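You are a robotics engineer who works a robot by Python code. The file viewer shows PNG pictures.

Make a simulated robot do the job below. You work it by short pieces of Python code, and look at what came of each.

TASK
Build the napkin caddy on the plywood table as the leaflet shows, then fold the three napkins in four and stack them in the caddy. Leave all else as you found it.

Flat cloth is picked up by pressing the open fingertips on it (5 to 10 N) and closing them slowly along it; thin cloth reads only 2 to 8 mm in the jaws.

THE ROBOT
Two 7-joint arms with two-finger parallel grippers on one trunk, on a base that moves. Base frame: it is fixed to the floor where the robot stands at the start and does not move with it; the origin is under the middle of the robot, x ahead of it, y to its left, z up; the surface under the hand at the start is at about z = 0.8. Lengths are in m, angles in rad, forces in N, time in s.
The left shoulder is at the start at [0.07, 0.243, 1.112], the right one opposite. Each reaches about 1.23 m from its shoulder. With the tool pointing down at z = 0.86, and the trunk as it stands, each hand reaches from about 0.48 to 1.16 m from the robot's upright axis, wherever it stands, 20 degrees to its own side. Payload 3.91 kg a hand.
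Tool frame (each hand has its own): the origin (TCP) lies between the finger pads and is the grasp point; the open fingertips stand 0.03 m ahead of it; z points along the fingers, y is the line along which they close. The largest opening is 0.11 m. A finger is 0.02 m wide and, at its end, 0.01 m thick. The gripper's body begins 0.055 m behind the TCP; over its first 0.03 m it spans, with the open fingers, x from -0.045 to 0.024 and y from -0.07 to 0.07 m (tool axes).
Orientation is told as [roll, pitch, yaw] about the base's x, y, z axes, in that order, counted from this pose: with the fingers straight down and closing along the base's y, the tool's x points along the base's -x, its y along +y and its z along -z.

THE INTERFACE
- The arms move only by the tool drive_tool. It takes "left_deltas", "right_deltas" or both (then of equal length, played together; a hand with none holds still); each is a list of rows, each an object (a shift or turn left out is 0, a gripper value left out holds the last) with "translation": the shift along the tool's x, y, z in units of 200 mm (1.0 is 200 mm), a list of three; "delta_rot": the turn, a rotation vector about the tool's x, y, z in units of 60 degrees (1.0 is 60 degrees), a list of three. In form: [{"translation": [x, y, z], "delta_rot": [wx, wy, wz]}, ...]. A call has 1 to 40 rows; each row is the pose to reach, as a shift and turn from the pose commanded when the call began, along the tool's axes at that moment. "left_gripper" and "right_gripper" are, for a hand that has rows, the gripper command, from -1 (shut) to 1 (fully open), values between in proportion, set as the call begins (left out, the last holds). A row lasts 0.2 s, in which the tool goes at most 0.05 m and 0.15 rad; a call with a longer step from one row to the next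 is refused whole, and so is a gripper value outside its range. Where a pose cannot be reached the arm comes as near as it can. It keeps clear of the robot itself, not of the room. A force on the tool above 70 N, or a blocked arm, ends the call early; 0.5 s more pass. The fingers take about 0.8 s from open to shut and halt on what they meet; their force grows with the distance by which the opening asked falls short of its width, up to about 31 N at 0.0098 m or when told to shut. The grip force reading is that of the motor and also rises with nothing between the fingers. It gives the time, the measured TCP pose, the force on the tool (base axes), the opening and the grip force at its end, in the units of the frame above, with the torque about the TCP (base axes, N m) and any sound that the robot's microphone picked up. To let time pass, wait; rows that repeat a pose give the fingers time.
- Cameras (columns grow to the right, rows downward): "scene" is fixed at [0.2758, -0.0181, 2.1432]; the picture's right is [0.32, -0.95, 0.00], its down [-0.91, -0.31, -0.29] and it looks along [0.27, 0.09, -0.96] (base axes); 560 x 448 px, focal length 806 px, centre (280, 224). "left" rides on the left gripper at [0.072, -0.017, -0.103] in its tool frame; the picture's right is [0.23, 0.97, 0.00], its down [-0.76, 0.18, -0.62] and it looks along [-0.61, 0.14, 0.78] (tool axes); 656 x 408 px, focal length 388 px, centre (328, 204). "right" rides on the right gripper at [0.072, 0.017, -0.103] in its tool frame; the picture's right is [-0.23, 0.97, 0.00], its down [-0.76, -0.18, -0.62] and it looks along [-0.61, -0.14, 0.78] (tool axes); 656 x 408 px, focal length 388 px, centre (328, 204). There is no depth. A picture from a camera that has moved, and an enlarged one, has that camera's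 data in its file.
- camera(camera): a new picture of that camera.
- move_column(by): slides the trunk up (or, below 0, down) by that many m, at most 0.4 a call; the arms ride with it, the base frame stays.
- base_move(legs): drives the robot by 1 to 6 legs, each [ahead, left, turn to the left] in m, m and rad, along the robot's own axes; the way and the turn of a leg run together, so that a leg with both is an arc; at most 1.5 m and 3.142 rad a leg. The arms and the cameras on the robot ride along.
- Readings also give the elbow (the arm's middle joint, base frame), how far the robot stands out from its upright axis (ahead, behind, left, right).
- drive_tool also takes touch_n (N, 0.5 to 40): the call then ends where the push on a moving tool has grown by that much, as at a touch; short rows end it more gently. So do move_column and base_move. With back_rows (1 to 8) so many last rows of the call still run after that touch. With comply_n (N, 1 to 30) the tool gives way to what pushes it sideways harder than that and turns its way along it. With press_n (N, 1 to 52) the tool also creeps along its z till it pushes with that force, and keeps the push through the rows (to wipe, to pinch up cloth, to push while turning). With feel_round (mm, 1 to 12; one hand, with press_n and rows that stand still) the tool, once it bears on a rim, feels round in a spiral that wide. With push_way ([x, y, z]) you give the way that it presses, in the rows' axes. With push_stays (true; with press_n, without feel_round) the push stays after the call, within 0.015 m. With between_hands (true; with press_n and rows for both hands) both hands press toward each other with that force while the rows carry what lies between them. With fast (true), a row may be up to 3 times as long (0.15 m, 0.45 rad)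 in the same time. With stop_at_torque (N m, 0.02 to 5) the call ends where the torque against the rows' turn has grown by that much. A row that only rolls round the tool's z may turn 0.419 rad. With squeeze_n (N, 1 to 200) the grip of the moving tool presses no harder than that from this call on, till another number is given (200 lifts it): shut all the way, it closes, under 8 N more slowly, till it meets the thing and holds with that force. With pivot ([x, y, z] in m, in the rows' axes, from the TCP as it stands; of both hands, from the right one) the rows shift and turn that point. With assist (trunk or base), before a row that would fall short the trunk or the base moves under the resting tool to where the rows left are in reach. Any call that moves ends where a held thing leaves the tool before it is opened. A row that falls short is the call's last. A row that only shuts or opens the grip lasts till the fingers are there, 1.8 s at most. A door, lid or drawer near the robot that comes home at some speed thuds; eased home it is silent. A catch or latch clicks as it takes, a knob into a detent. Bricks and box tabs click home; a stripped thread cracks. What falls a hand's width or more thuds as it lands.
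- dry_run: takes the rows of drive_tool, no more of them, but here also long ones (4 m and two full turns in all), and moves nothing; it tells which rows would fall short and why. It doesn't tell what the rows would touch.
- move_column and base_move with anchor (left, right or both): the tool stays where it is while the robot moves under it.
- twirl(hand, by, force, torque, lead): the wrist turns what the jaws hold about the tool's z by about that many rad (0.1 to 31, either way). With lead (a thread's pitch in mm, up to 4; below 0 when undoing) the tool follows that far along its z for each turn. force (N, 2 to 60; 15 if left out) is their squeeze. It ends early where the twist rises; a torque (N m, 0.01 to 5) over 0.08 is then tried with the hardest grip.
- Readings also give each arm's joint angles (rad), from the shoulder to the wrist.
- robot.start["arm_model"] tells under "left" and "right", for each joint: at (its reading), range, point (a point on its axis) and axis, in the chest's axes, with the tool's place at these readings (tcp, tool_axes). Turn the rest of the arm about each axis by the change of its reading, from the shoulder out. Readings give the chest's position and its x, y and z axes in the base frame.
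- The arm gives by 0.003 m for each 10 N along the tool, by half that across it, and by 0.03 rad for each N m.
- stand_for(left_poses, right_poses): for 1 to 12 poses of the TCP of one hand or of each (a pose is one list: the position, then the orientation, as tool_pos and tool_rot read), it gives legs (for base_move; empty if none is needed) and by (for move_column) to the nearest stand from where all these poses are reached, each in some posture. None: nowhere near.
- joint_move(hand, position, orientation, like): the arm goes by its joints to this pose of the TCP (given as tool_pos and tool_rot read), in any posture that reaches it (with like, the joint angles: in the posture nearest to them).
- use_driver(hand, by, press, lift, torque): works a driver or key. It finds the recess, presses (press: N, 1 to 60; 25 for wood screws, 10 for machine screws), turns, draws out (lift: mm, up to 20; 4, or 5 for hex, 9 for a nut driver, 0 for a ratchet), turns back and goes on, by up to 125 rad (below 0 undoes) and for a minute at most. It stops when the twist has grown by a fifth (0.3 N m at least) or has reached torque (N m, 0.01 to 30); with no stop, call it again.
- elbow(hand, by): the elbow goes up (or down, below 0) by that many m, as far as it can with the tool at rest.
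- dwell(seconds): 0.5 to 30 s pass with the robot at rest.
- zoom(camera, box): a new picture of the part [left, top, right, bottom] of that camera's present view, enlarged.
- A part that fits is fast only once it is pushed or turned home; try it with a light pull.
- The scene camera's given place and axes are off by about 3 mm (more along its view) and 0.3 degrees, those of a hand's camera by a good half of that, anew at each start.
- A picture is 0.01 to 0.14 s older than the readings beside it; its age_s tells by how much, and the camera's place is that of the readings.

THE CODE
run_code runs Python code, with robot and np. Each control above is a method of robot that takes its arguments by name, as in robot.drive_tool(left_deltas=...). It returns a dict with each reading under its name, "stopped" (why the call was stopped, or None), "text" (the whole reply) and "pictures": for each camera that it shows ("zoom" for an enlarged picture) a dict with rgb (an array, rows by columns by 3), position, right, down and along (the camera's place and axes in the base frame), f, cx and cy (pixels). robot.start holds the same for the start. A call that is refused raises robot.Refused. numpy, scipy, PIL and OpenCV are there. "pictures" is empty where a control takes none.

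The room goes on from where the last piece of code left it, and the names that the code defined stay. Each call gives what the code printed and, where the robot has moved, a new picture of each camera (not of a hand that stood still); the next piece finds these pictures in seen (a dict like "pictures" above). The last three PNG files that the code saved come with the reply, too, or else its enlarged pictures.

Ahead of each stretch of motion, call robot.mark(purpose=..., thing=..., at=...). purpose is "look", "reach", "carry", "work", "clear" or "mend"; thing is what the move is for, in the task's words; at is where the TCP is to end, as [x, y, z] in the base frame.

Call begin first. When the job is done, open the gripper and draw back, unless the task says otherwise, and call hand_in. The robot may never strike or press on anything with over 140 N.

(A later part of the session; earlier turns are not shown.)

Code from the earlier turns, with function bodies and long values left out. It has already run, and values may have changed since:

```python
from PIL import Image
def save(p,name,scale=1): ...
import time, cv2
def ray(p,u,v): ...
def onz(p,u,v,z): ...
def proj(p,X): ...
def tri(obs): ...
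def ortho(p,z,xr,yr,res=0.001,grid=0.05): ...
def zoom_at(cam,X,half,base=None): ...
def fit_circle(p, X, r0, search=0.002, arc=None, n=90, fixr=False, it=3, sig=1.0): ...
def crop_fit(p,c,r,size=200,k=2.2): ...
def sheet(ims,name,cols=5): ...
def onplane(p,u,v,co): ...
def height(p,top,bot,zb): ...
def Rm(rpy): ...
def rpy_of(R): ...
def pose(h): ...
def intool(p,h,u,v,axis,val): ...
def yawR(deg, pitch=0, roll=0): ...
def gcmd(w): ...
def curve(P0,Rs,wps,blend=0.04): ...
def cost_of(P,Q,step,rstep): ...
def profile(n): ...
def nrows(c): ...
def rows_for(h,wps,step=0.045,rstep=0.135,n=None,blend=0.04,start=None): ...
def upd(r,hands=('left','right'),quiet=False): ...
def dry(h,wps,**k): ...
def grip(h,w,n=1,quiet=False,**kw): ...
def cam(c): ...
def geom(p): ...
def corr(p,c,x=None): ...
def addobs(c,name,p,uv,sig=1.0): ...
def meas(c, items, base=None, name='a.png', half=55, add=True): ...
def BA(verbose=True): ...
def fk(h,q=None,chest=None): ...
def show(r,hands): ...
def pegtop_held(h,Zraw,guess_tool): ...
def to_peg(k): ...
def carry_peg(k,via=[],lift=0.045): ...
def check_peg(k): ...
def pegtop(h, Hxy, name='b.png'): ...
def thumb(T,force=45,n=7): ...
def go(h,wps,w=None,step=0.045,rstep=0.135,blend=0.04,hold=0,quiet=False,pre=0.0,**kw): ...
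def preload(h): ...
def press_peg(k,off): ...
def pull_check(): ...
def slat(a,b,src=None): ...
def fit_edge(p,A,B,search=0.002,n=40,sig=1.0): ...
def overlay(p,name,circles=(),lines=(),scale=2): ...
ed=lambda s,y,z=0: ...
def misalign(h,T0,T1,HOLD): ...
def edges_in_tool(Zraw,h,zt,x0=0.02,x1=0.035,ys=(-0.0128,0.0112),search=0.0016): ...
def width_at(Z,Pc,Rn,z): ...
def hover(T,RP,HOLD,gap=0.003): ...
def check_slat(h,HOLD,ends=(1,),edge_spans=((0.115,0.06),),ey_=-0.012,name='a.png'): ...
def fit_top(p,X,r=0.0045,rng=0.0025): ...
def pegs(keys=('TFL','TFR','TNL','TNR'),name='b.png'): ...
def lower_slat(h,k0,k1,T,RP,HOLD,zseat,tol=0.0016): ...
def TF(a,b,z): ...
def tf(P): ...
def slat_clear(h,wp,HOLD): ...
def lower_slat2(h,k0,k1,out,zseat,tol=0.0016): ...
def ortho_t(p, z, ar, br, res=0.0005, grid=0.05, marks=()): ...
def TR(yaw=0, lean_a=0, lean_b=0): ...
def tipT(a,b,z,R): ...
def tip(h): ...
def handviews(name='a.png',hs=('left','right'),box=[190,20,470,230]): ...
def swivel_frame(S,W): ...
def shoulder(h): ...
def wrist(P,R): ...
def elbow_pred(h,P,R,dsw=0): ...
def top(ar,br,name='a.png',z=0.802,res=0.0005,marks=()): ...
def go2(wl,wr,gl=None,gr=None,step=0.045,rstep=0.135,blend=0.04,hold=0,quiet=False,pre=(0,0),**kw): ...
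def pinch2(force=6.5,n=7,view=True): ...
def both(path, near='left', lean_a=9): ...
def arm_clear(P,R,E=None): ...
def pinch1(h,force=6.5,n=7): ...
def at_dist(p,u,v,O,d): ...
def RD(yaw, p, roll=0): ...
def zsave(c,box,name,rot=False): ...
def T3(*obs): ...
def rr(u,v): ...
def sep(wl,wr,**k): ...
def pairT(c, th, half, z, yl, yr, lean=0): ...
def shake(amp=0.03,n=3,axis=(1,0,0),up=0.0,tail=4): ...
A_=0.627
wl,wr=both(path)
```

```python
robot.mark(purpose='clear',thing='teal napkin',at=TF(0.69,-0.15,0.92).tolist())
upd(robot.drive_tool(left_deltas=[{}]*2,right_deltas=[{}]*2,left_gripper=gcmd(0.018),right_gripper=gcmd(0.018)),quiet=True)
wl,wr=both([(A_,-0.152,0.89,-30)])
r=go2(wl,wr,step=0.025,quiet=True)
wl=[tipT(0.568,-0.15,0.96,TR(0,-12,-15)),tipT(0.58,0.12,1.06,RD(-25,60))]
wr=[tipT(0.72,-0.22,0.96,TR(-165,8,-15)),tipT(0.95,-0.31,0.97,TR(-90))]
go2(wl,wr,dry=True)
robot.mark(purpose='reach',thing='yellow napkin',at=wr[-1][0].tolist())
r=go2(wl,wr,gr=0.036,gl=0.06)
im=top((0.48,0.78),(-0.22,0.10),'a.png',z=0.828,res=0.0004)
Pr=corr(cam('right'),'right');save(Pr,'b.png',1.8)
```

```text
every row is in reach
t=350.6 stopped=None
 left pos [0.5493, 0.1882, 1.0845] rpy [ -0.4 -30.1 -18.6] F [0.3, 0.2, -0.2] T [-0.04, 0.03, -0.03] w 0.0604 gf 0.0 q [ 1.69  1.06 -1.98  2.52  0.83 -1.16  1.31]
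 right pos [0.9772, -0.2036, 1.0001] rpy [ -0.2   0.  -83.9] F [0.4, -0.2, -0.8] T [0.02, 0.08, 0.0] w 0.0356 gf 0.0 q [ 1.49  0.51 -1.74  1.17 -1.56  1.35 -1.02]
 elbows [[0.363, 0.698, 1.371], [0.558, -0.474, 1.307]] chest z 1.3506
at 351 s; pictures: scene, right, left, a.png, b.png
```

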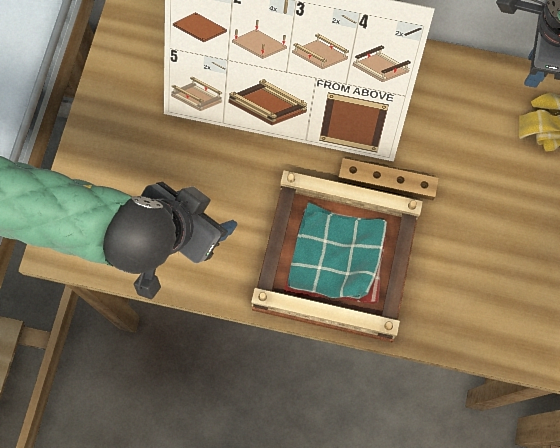

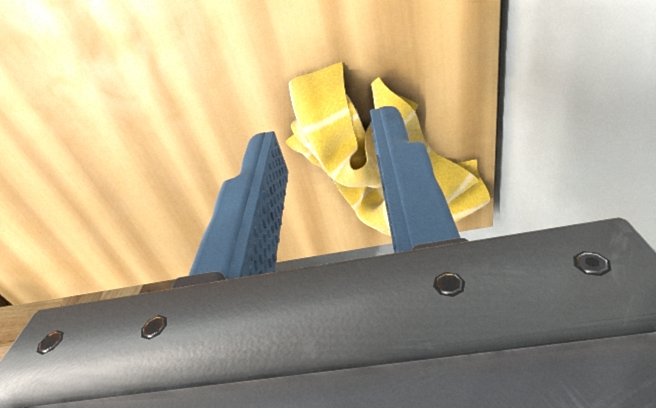

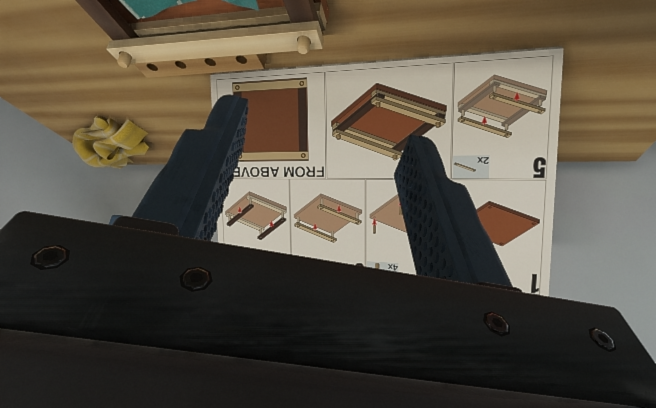

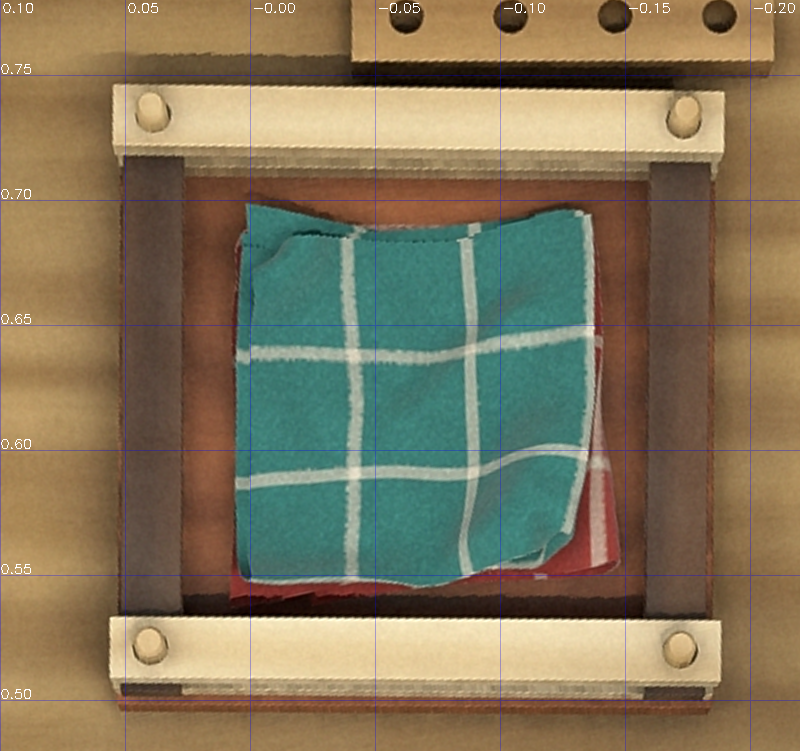

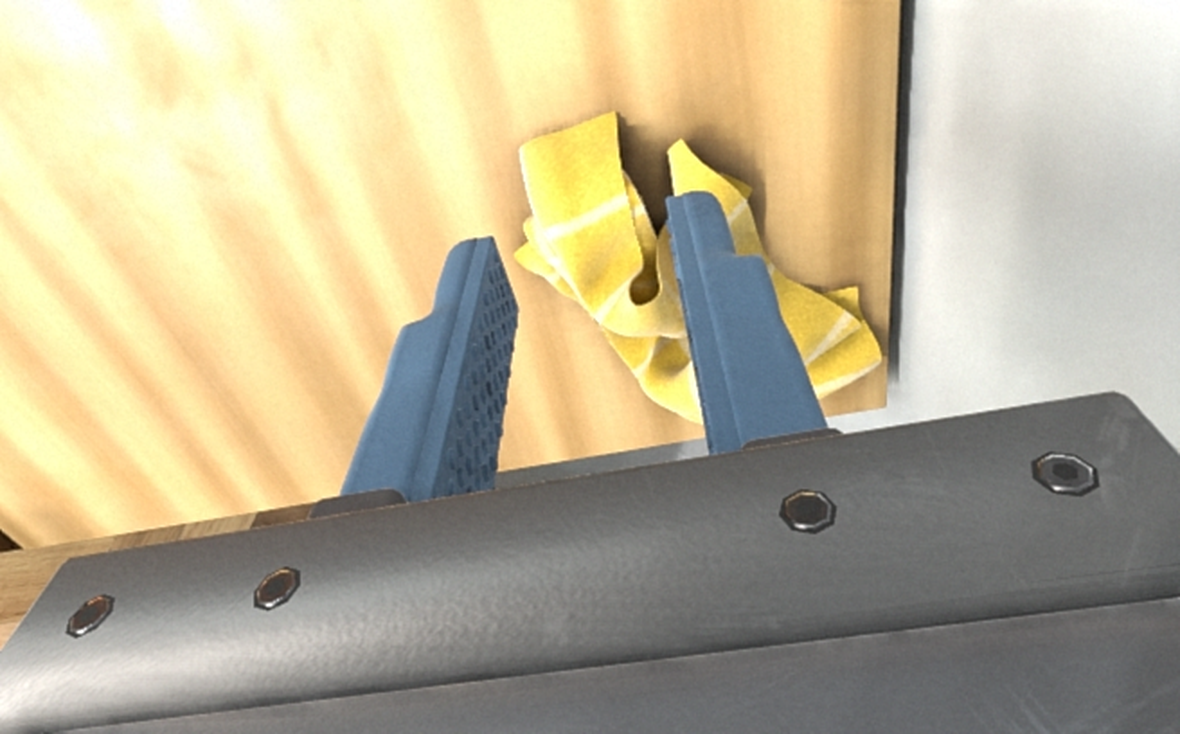

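```python
Zr=zsave('right',[260,45,460,170],'a.png')
Zl=zsave('left',[55,105,165,175],'b.png',True)
Zs=zsave('scene',[490,85,560,160],'c.png')
```

```text
at 351 s; pictures: a.png, b.png, c.png
```

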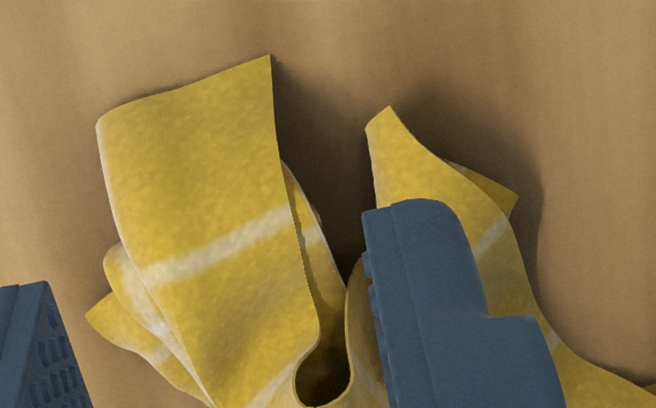

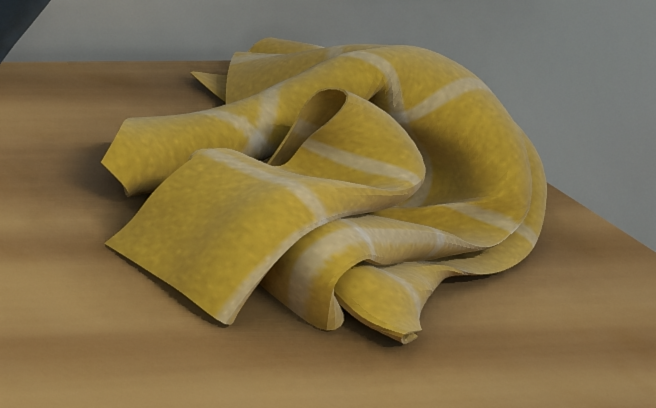

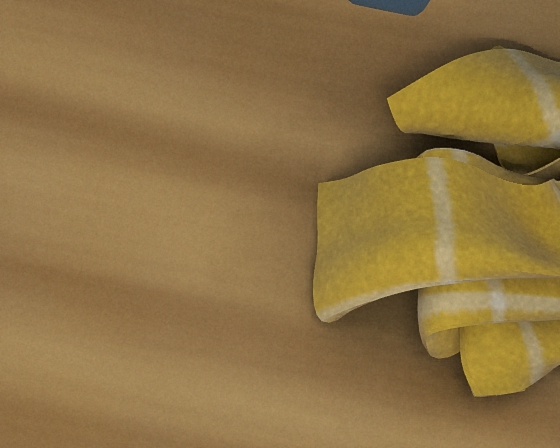

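```python
Z1=robot.zoom(camera='left',box=[70,110,150,165])['pictures']['zoom'];Image.fromarray(Z1['rgb']).rotate(180).resize((1312,816),Image.LANCZOS).save('a.png');Z1=corr(Z1,'left')
Z2=robot.zoom(camera='right',box=[275,110,515,245])['pictures']['zoom'];Image.fromarray(Z2['rgb']).resize((1312,816),Image.LANCZOS).save('b.png');Z2=corr(Z2,'right')
def rl(u,v): return (Zl,656-u,408-v)
Y0=T3((Zr,270,55),rl(106,243),(Zs,318,184))
Y0b=T3((Zr,97,125),rl(228,323),(Zs,322,321))
Y1=T3((Zr,389,106),rl(101,163),(Zs,387,98))
Y1b=T3((Zr,365,128),rl(130,195),(Zs,403,132))
Y2=T3((Zr,86,317),rl(405,341),(Zs,474,396))
Ys=T3((Zr,290,210),rl(205,153),(Zs,436,160))
```

```text
[ 0.9512 -0.3363  0.8009] [array([-4.4,  5.3]), array([9.8, 2.3]), array([3.6, 2.6])]
[ 0.9065 -0.3432  0.8023] [array([-4.1,  6.9]), array([11.8,  2.1]), array([3. , 2.9])]
[ 0.9766 -0.3497  0.8141] [array([-3.3,  4.6]), array([8.7, 2.8]), array([2.9, 3.8])]
[ 0.9703 -0.3576  0.8062] [array([-3.3,  7.5]), array([11.3,  3.4]), array([2.2, 4.9])]
[ 0.8898 -0.3901  0.8063] [array([-2.6,  1.3]), array([10.4,  4.3]), array([4.5, 5.9])]
[ 0.9503 -0.3616  0.8326] [array([-2. ,  5.7]), array([7.1, 1.3]), array([0.8, 2.4])]
at 351 s; pictures: a.png, b.png
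```

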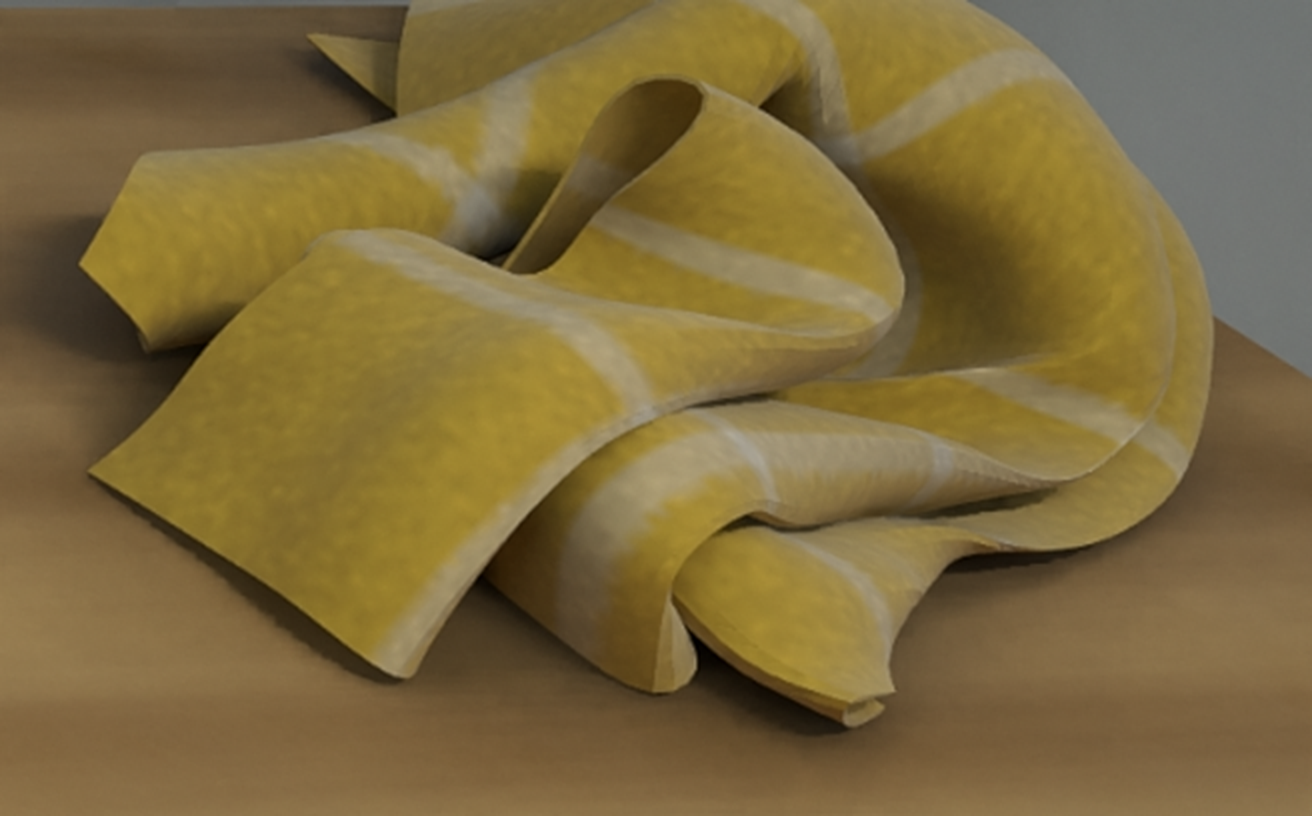

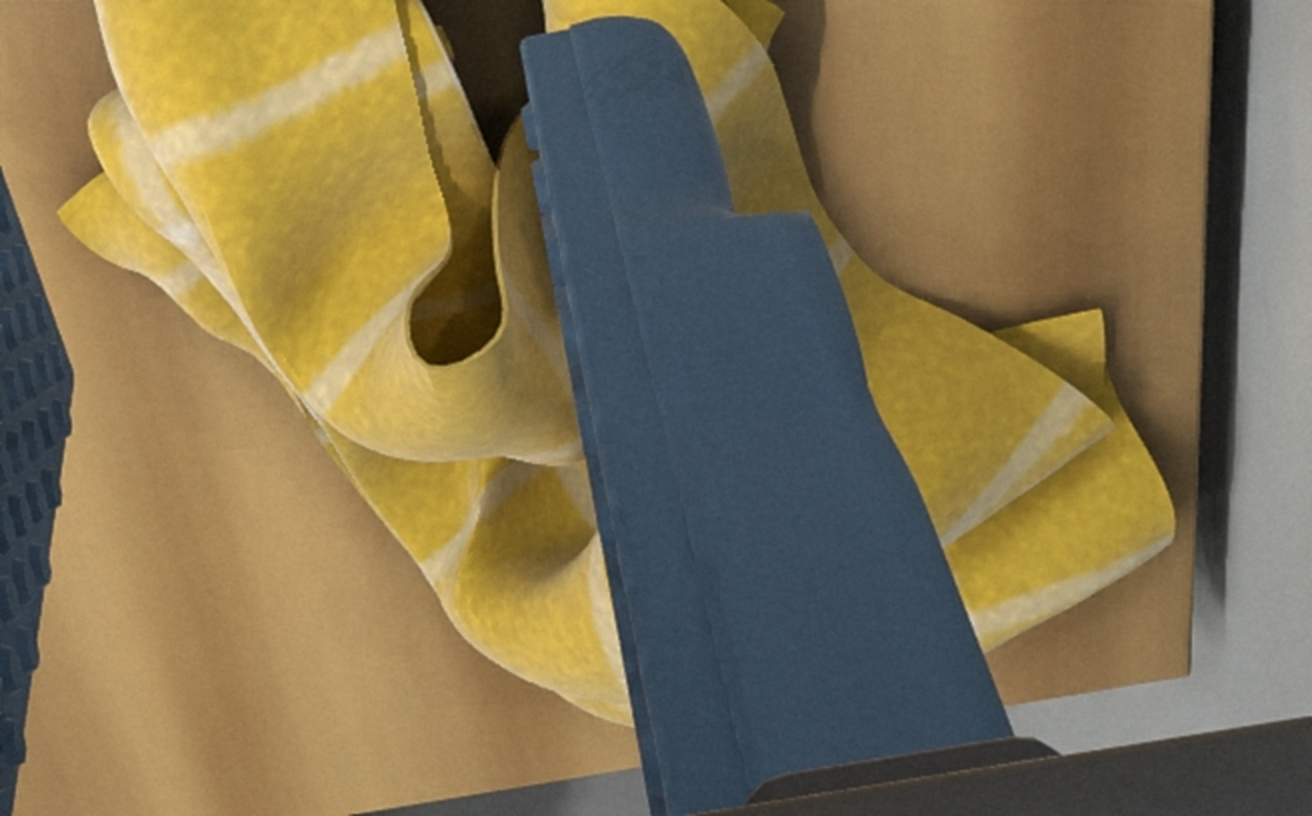

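```python
Ry=TR(-77)
wr=[tipT(0.982,-0.358,0.88,Ry),tipT(0.982,-0.361,0.842,Ry)]
robot.mark(purpose='reach',thing='yellow napkin corner',at=tipT(0.982,-0.361,0.806,Ry)[0].tolist())
r=go('right',wr,w=0.031,step=0.035,blend=0.02)
Zr2=zsave('right',[210,20,450,170],'a.png')
Zl2=zsave('left',[55,105,165,175],'b.png',True)
```

```text
t=352.8 stopped=None
 right pos [1.017, -0.2522, 0.8712] rpy [  0.1  -0.1 -70.4] F [0.1, -0.3, -0.8] T [0.03, 0.04, 0.0] w 0.0306 gf 0.0 q [ 1.35  0.42 -1.74  0.86 -1.57  1.23 -1.45]
 elbows [[0.565, -0.428, 1.232]] chest z 1.3506
at 353 s; pictures: scene, right, a.png, b.png
```

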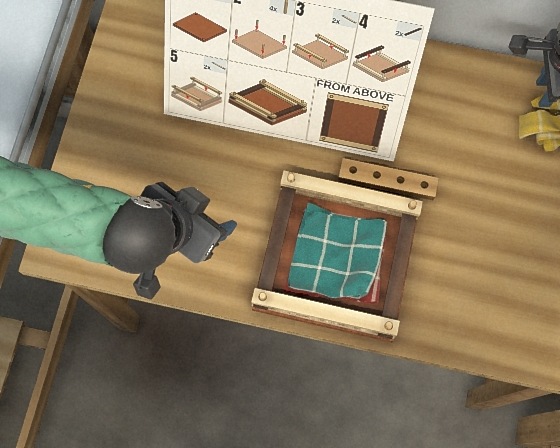

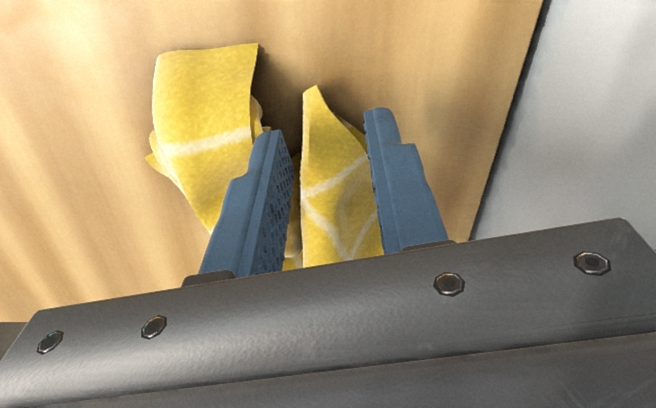

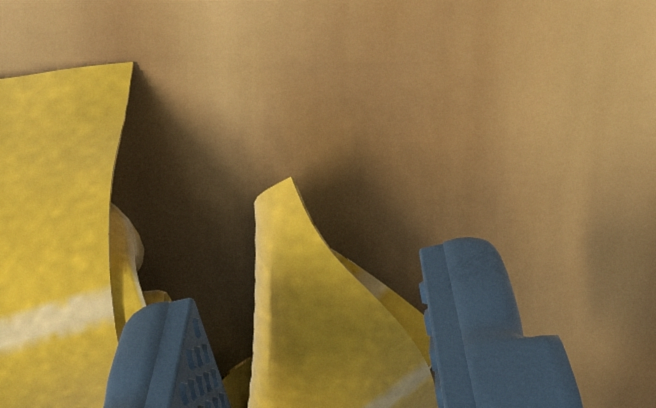

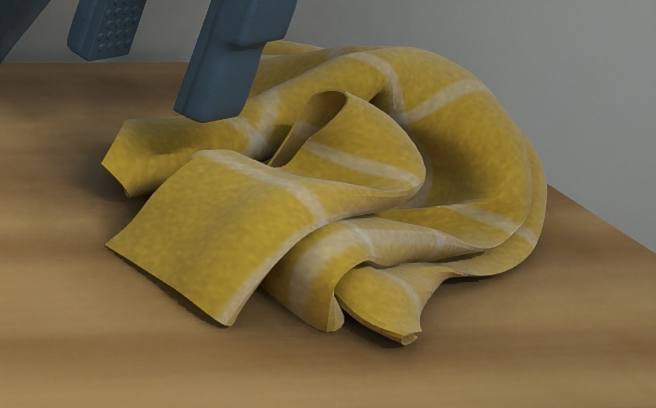

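```python
A1=T3((Zr,389,106),(Zr2,291,177))
A2=T3((Zr,365,128),(Zr2,255,200))
A3=T3((Zr,270,55),(Zr2,133,62))
A4=T3((Zr,445,160),(Zr2,331,250))
def overlay_f(Z,a,b,z,R,w,name):
    im=Z['rgb'].copy();c=TF(a,b,z)
    for s in (-1,1):
        q=[c+R@[x,s*y,0] for x,y in ((-.01,w/2),(.01,w/2),(.01,w/2+.01),(-.01,w/2+.01))]
        cv2.polylines(im,[np.int32(proj(Z,np.array(q)))],True,(255,0,0),1)
    Image.fromarray(im).save(name)
overlay_f(Zr2,0.983,-0.362,0.806,Ry,0.031,'a.png')
overlay_f(Zs,0.983,-0.362,0.815,Ry,0.031,'b.png')
```

```text
[ 0.9775 -0.3489  0.8141] [array([0.1, 0.3]), array([-0. , -0.5])]
[ 0.9714 -0.3552  0.8081] [array([0. , 0.1]), array([-0. , -0.2])]
[ 0.9525 -0.3354  0.801 ] [array([-0. ,  0.3]), array([ 0.1, -0.4])]
[ 0.984  -0.3405  0.8633] [array([ -5.1, -10.3]), array([ 5.5, 19.1])]
at 353 s; pictures: a.png, b.png
```

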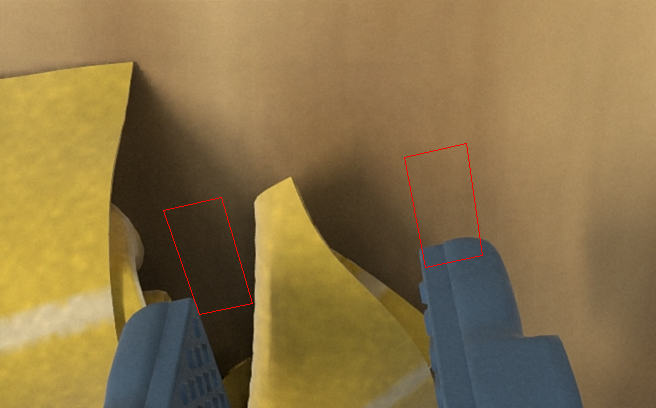

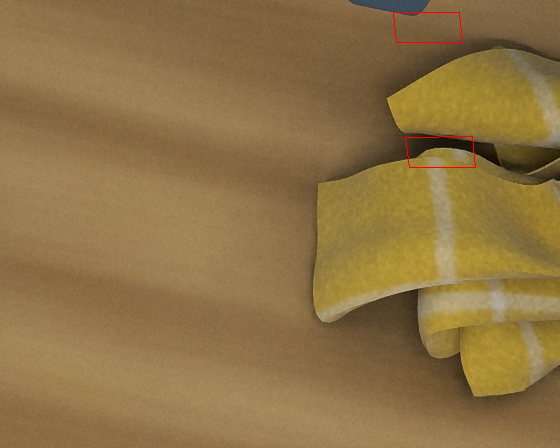

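```python
r=go('right',[tipT(0.9835,-0.3635,0.8055,Ry)],step=0.018,quiet=True)
robot.mark(purpose='work',thing='yellow napkin corner',at=pose('right')[0].tolist())
r=upd(robot.drive_tool(right_deltas=[{}]*2,right_gripper=-1,squeeze_n=25),['right'])
Zr2=zsave('right',[210,20,450,170],'a.png')
Zl2=zsave('left',[55,105,165,175],'b.png',True)
```

```text
t=355.3 stopped=None
 right pos [1.0177, -0.2535, 0.8361] rpy [ -0.4  -0.1 -71. ] F [0.1, -0.4, -0.9] T [0.07, 0.04, 0.0] w 0.0068 gf 22.3 q [ 1.31  0.38 -1.73  0.78 -1.57  1.21 -1.48]
 extra {'left_mean force': [0.32, 0.26, 0.03], 'right_mean force': [0.32, -0.42, -0.85]}
 elbows [[0.566, -0.41, 1.211]] chest z 1.3506
at 355 s; pictures: scene, right, a.png, b.png
```

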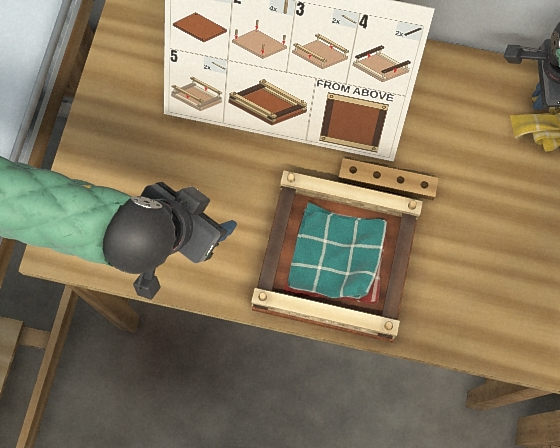

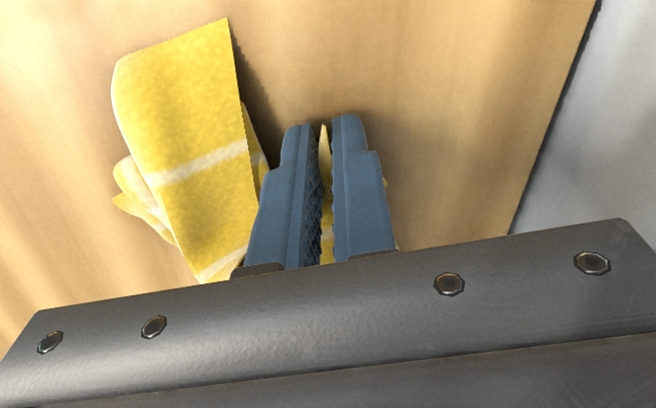

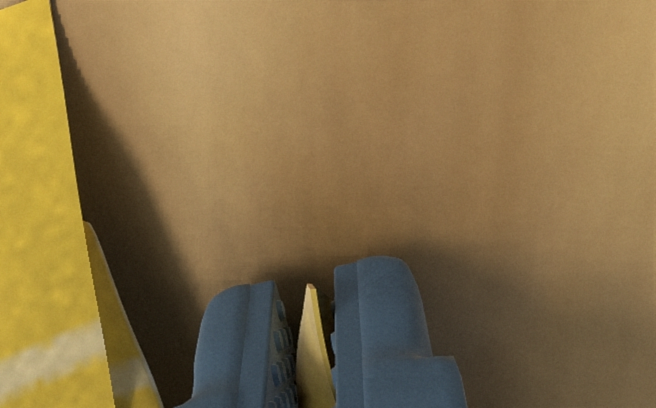

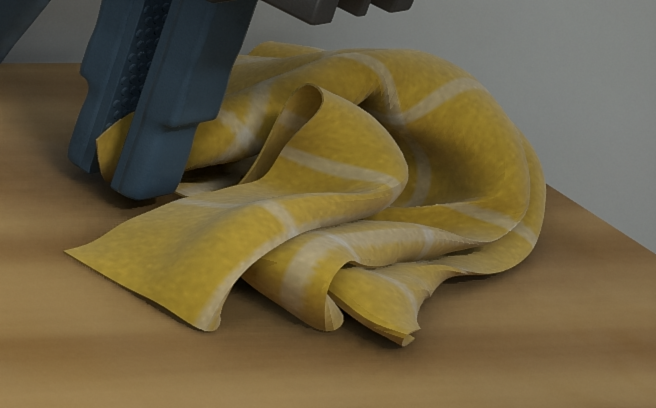

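```python
r=upd(robot.drive_tool(right_deltas=[{}]*3,right_gripper=-1,squeeze_n=25),['right'])
Zr2=zsave('right',[180,10,480,197],'a.png')
Zs=zsave('scene',[490,85,560,160],'c.png')
```

```text
t=356.0 stopped=None
 right pos [1.0176, -0.2536, 0.836] rpy [ -0.4  -0.1 -71. ] F [0.2, -0.5, -0.9] T [0.07, 0.05, -0.01] w 0.0068 gf 22.5 q [ 1.31  0.38 -1.73  0.78 -1.57  1.21 -1.48]
 extra {'left_mean force': [0.33, 0.27, 0.0], 'right_mean force': [0.19, -0.54, -0.92]}
 elbows [[0.566, -0.411, 1.211]] chest z 1.3506
at 356 s; pictures: scene, a.png, c.png
```

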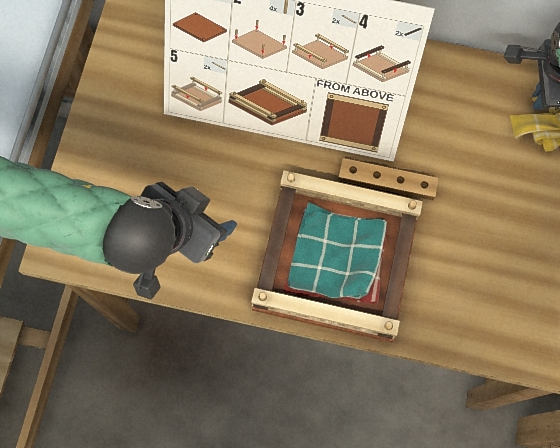

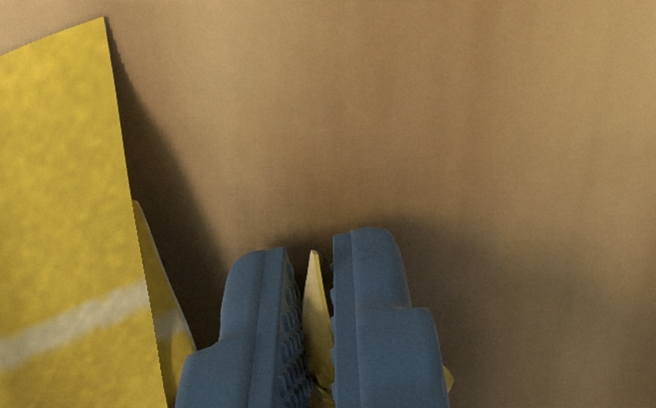

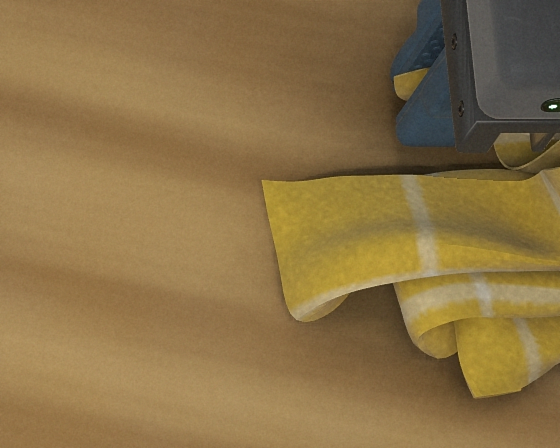

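```python
r=upd(robot.drive_tool(right_deltas=[{}]*3,right_gripper=-1,squeeze_n=200),['right'])
Zr2=zsave('right',[270,100,380,270],'a.png')
Zl2=zsave('left',[55,105,165,175],'b.png',True)
```

```text
t=356.7 stopped=None
 right pos [1.0176, -0.2536, 0.836] rpy [ -0.4  -0.1 -71. ] F [0.2, -0.6, -1.0] T [0.09, 0.05, -0.01] w 0.0068 gf 23.3 q [ 1.31  0.38 -1.73  0.78 -1.57  1.21 -1.48]
 extra {'left_mean force': [0.32, 0.26, 0.0], 'right_mean force': [0.2, -0.53, -0.9]}
 elbows [[0.566, -0.411, 1.211]] chest z 1.3506
at 357 s; pictures: scene, a.png, b.png
```

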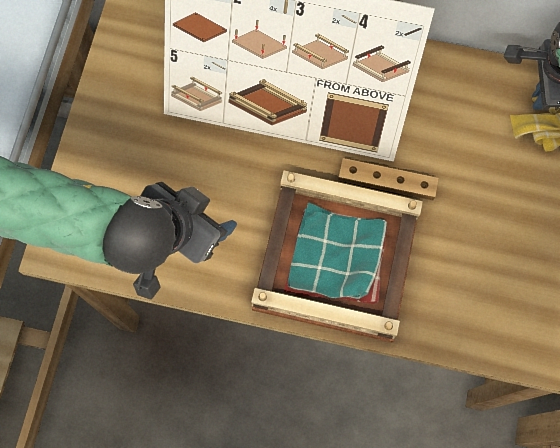

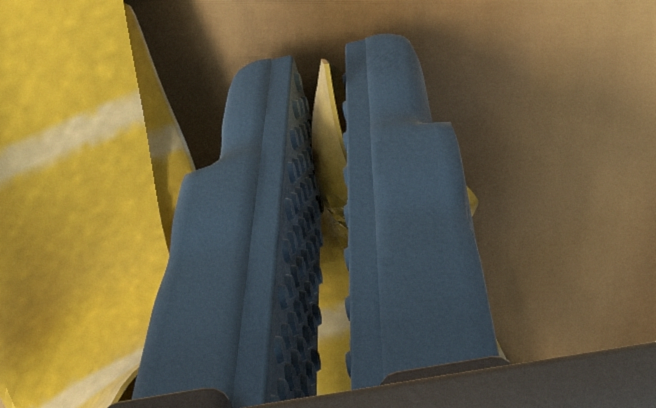

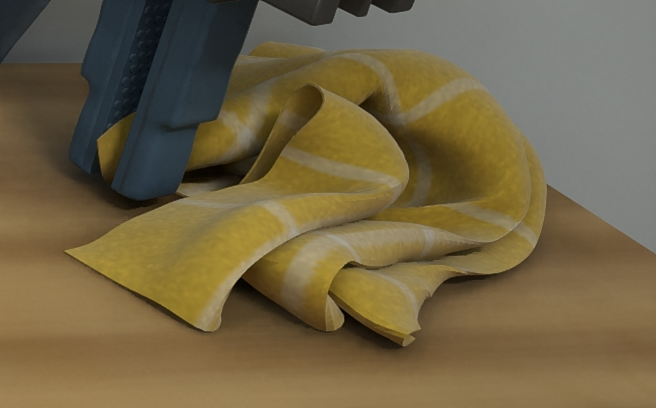

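```python
wr=[tipT(0.978,-0.375,0.865,TR(-90)),tipT(0.96,-0.43,0.915,TR(-140)),tipT(0.95,-0.485,0.925,TR(-200))]
wl=[tipT(0.74,-0.11,1.0,TR(-80,-12)),tipT(0.905,-0.275,0.93,TR(-120))]
go2(wl,wr,dry=True,step=0.04);print(elbow_pred('right',*wr[-1]),arm_clear(*wr[-1]),tf(elbow_pred('left',*wl[-1])))
```

```text
every row is in reach
[ 0.5245 -0.5268  1.2816] 0.182 [0.6253 0.1216 1.2786]
at 357 s; pictures: scene
```

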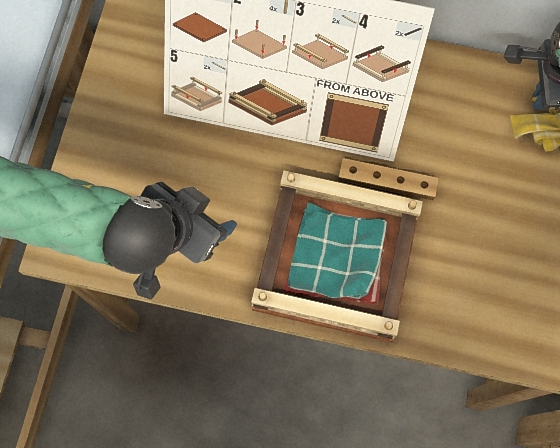

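```python
robot.mark(purpose='reach',thing='yellow napkin second corner',at=wl[-1][0].tolist())
r=go2(wl,wr,gl=0.03,step=0.04)
Zl=zsave('left',[180,0,520,212],'a.png')
Zs=zsave('scene',[470,70,560,160],'c.png')
```

```text
t=361.4 stopped=None
 left pos [0.9305, -0.1763, 0.9586] rpy [   0.     0.4 -113.6] F [0.1, 0.2, -0.6] T [-0.05, 0.03, -0.02] w 0.0304 gf 0.0 q [ 1.51 -0.02 -1.9   0.94  1.71 -1.26 -1.03]
 right pos [0.9962, -0.3795, 0.954] rpy [ -0.5   0.2 166.4] F [0.4, -0.4, -1.0] T [0.06, 0.08, 0.0] w 0.0022 gf 8.3 q [ 1.46  0.63 -1.76  1.04 -1.52  1.29  0.65]
 elbows [[0.608, 0.195, 1.305], [0.523, -0.534, 1.288]] chest z 1.347
at 361 s; pictures: scene, right, left, a.png, c.png
```

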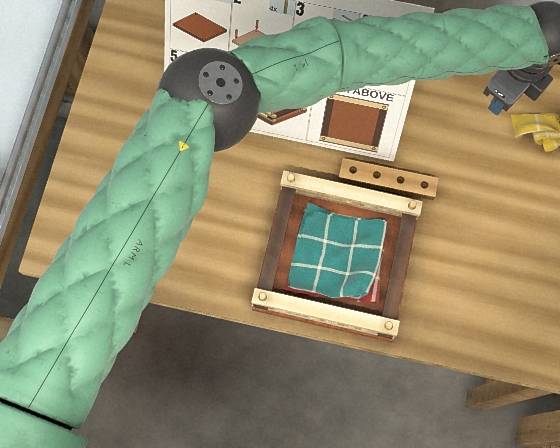

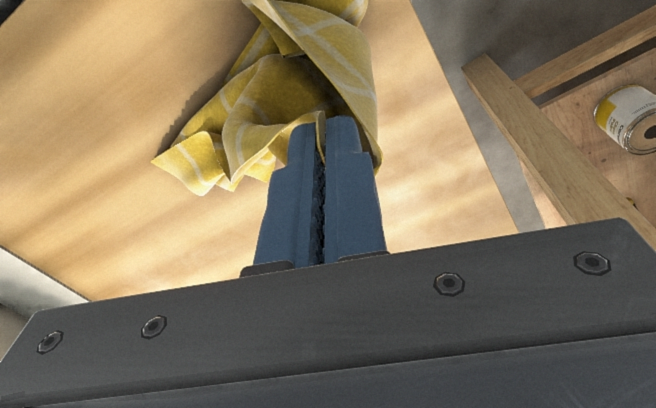

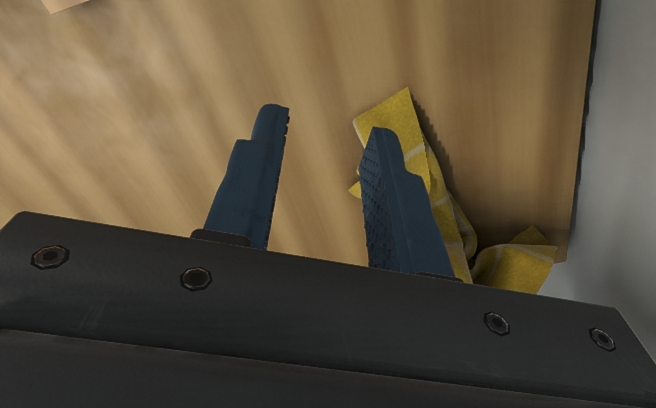

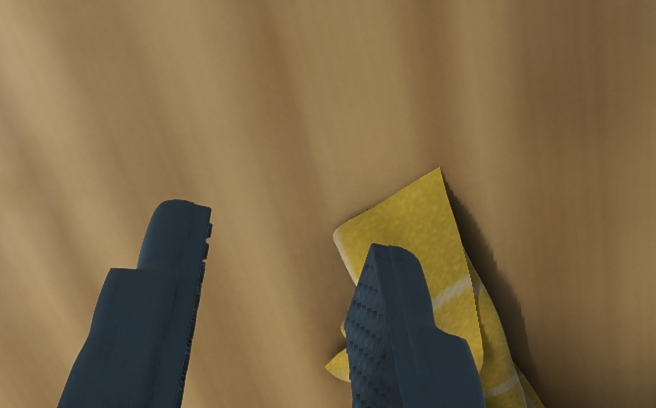

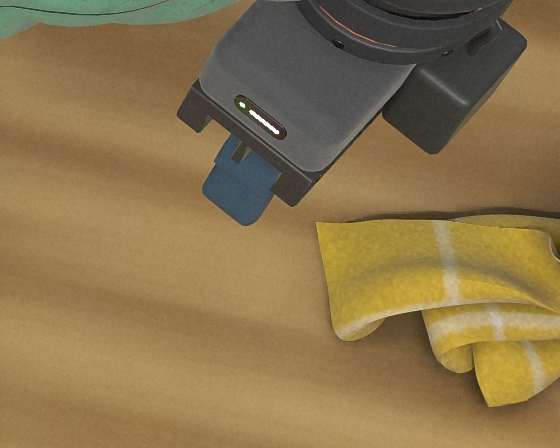

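```python
Zr=zsave('right',[120,90,320,215],'a.png')
Pr=corr(cam('right'),'right')
Y0=T3((Zl,440,167),(Zs,316,222),(Pr,150,162))
Yb=T3((Zl,335,232),(Zs,338,337))
Ys=T3((Zl,470,280),(Zs,442,222))
```

```text
[ 0.9505 -0.3203  0.8016] [array([ 1.8, -2.4]), array([1.6, 0.4]), array([0.7, 0.7])]
[ 0.9072 -0.3337  0.803 ] [array([-0.5, -0.7]), array([ 0.9, -0.3])]
[ 0.9518 -0.3602  0.8183] [array([0.4, 0.3]), array([-0.4,  0.3])]
at 361 s; pictures: a.png
```

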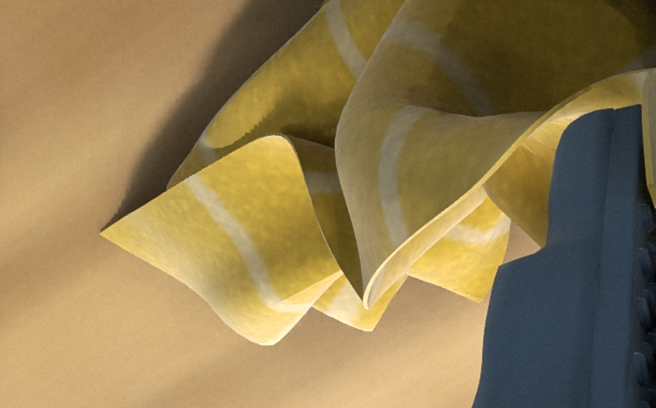

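```python
Ry=TR(-126);c=np.array([0.9505,-0.3203])+0.016*np.array([np.cos(np.radians(234)),np.sin(np.radians(234))])
wl=[tipT(c[0],c[1],0.86,Ry),tipT(c[0],c[1],0.818,Ry)]
dry('left',wl)
robot.mark(purpose='reach',thing='yellow napkin second corner',at=wl[-1][0].tolist())
rows=rows_for('left',wl,0.03,blend=0.02)
r=upd(robot.drive_tool(left_deltas=rows,right_deltas=[{}]*len(rows),left_gripper=gcmd(0.024),right_gripper=-1,squeeze_n=25))
print(tip('left'))
Zl=zsave('left',[220,40,460,190],'a.png')
overlay_f(Zl,c[0],c[1],0.802,Ry,0.024,'a.png')
```

```text
left hand would fall short: row 3, 4, 5 (row 3: joint 2 at its end (1 is at the shoulder); short by 0.005 m and 0.0 rad; the last pose is in reach with the trunk moved by -0.1 m; with assist the robot looks for a place from which the rows are in reach)
t=362.9 stopped=None
 left pos [0.968, -0.2225, 0.8905] rpy [  -0.7   -0.2 -119.3] F [0.6, 1.1, -0.4] T [-0.12, 0.08, -0.01] w 0.0244 gf 0.1 q [ 1.36 -0.26 -1.86  0.44  1.7  -1.29 -1.37]
 right pos [0.9963, -0.3788, 0.9543] rpy [ -0.5   0.1 166.5] F [0.5, -0.5, -1.0] T [0.07, 0.07, 0.02] w 0.0020 gf 31.2 q [ 1.46  0.63 -1.76  1.04 -1.52  1.29  0.64]
 extra {'left hand out of reach, approached as far as the arm can': 'row 4 (row 4: joint 2 at its end (1 is at the shoulder); short by 0.013 m and 0.017 rad)'}
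 elbows [[0.569, 0.068, 1.23], [0.524, -0.533, 1.288]] chest z 1.347
[ 0.9376 -0.3268  0.8605]
at 363 s; pictures: scene, left, a.png
```

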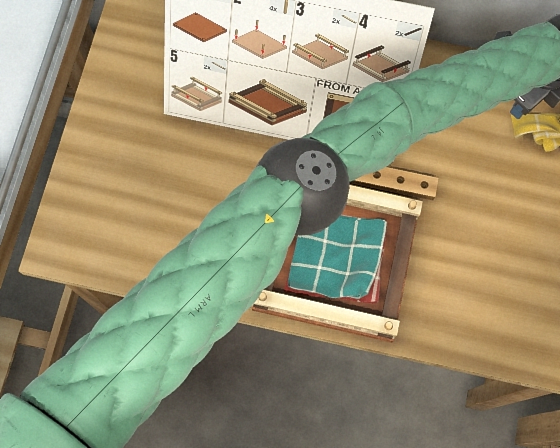

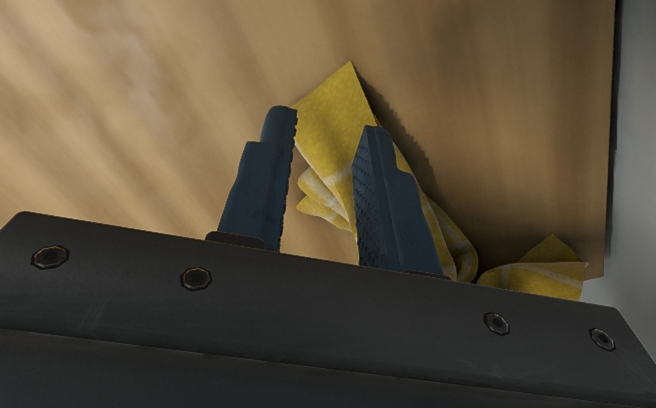

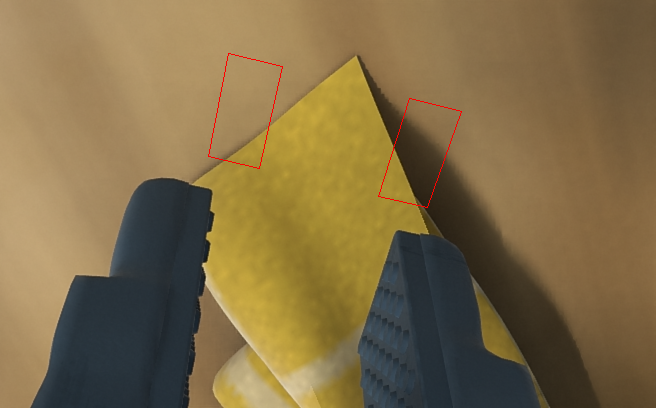

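```python
robot.mark(purpose='reach',thing='yellow napkin second corner',at=tipT(c[0],c[1],0.802,Ry)[0].tolist())
r=upd(robot.move_column(by=-0.13,anchor='both'))
print(tip('left'),tip('right'))
dry('left',[tipT(c[0]-0.001,c[1]-0.001,0.795,Ry)],step=0.02)
```

```text
t=365.5 stopped=None
 left pos [0.9669, -0.2223, 0.892] rpy [  -0.2   -0.5 -119.1] F [-0.1, 0.2, 0.0] T [-0.04, -0.01, -0.01] w 0.0244 gf 0.0 q [ 1.54 -0.16 -1.85  0.69  1.77 -1.36 -1.25]
 right pos [0.9966, -0.3797, 0.955] rpy [ -0.5   0.1 166.5] F [0.5, -0.4, -0.8] T [0.06, 0.08, 0.02] w 0.0020 gf 31.1 q [ 1.6   0.67 -1.74  1.11 -1.49  1.42  0.67]
 elbows [[0.598, 0.122, 1.189], [0.516, -0.55, 1.222]] chest z 1.2168
[ 0.9366 -0.3267  0.862 ] [ 0.9493 -0.486   0.925 ]
every row is in reach
at 366 s; pictures: scene
```

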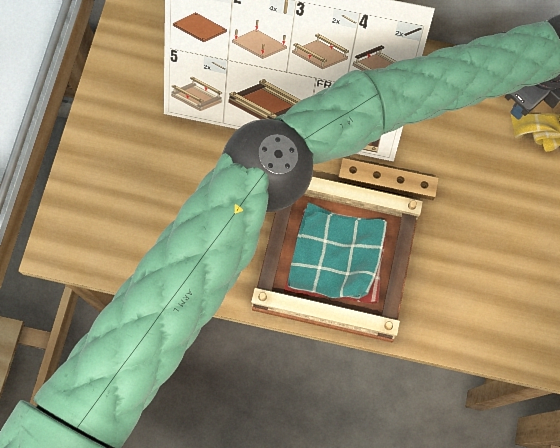

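```python
c=np.array([0.9505,-0.3203])+0.017*np.array([np.cos(np.radians(234)),np.sin(np.radians(234))])
r=go('left',[tipT(c[0],c[1],0.83,Ry),tipT(c[0],c[1],0.807,Ry)],w=0.021,step=0.02,blend=0.01,quiet=True);print(tip('left'))
robot.mark(purpose='work',thing='yellow napkin second corner',at=tipT(c[0],c[1],0.801,Ry)[0].tolist())
r=pinch1('left',n=5)
Zl=zsave('left',[220,40,460,190],'a.png')
```

```text
[ 0.9405 -0.3342  0.8068]
pressed [ 0.9404 -0.3339  0.8019] [-1.7, 0.9, 7.6]
t=370.3 stopped=None
 left pos [0.9713, -0.2294, 0.832] rpy [   0.1    0.3 -119.7] F [1.1, -1.2, 7.1] T [-0.15, -0.08, 0.0] w 0.0018 gf 30.8 q [ 1.45 -0.22 -1.85  0.56  1.71 -1.33 -1.31]
 extra {'left_mean force': [0.52, -0.41, 6.45], 'right_mean force': [0.37, -0.26, -0.79]}
 elbows [[0.585, 0.089, 1.144]] chest z 1.2169
at 370 s; pictures: scene, left, a.png
```

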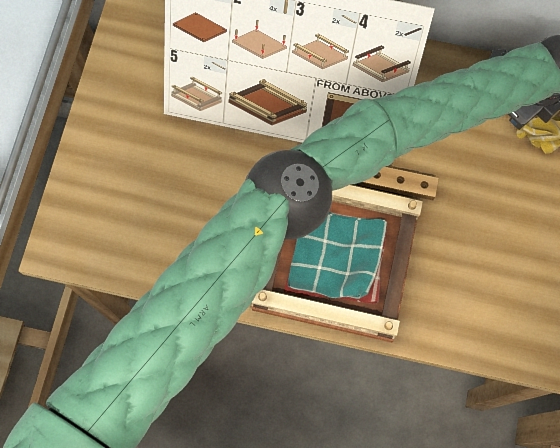

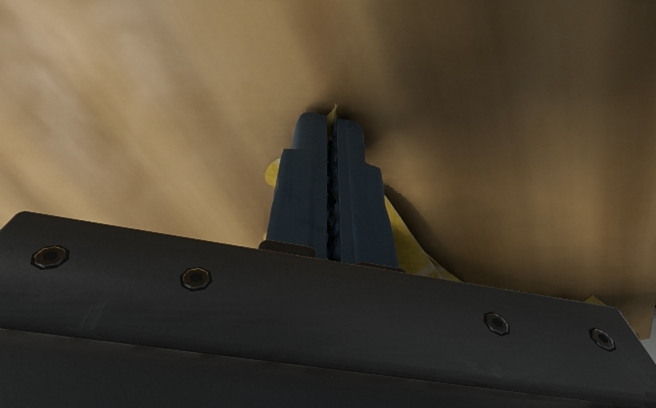

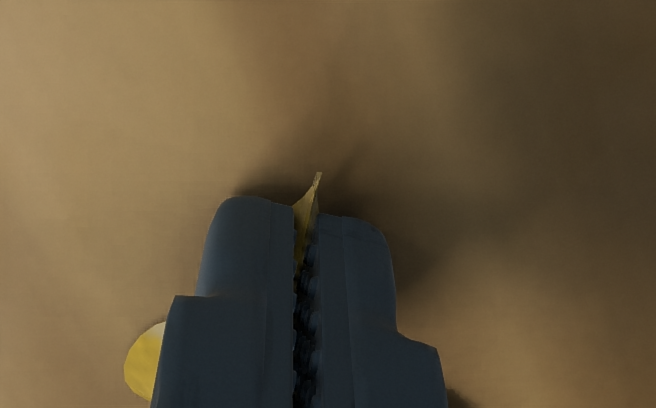

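```python
robot.mark(purpose='carry',thing='yellow napkin',at=TF(0.72,-0.17,1.23).tolist())
r=upd(robot.move_column(by=0.13),quiet=True);print(tip('left'),tip('right'),r['left_grip_width'],r['right_grip_width'],r['stopped'])
wl=[tipT(0.88,-0.29,1.06,TR(-130)),tipT(0.72,-0.13,1.20,TR(-135))]
wr=[tipT(0.89,-0.485,1.10,TR(-215)),tipT(0.72,-0.37,1.20,TR(-225))]
go2(wl,wr,dry=True,step=0.04);print(sep(wl,wr,step=0.04))
```

```text
[ 0.9406 -0.334   0.9272] [ 0.95   -0.4859  1.0525] 0.0018 0.002 None
every row is in reach
[0.196 0.196 0.195 0.191 0.192 0.198 0.205 0.213 0.221 0.23  0.237 0.24 ]
at 373 s; pictures: scene, right, left
```

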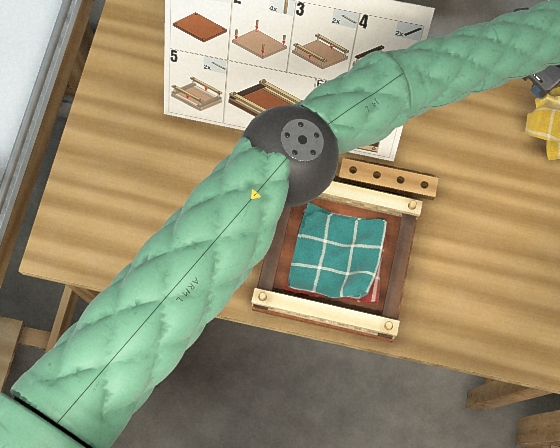

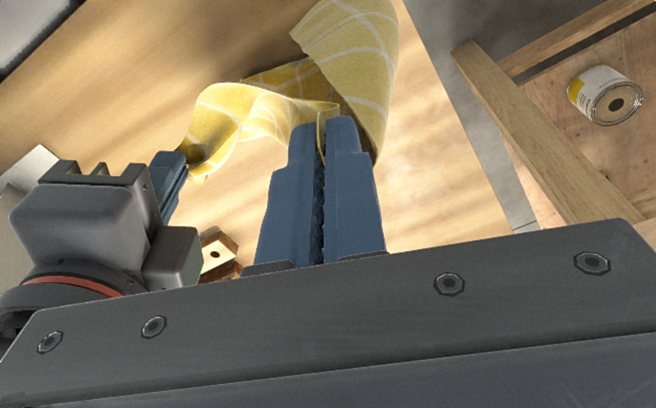

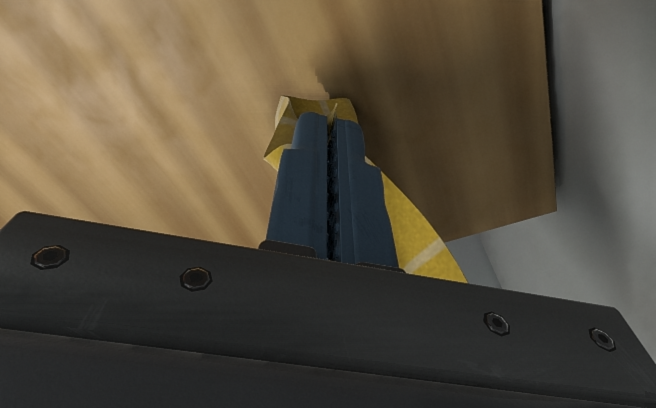

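```python
wl=[tipT(0.88,-0.29,1.06,TR(-130)),tipT(0.73,-0.15,1.21,TR(-135)),tipT(0.60,0.15,1.21,TR(-135)),tipT(0.56,0.378,1.15,TR(-135))]
wr=[tipT(0.89,-0.485,1.10,TR(-215)),tipT(0.73,-0.385,1.21,TR(-225)),tipT(0.60,-0.10,1.21,TR(-225)),tipT(0.56,0.126,1.15,TR(-225))]
go2(wl,wr,dry=True,step=0.04);print(sep(wl,wr,step=0.04),elbow_pred('left',*wl[-1]))
```

```text
every row is in reach
[0.197 0.198 0.196 0.19  0.188 0.192 0.196 0.201 0.2   0.191 0.186 0.19  0.195 0.199 0.204 0.209 0.214 0.218 0.222 0.227 0.232 0.237 0.242 0.247
 0.25  0.252] [0.1125 0.7439 1.4807]
at 376 s; pictures: scene
```

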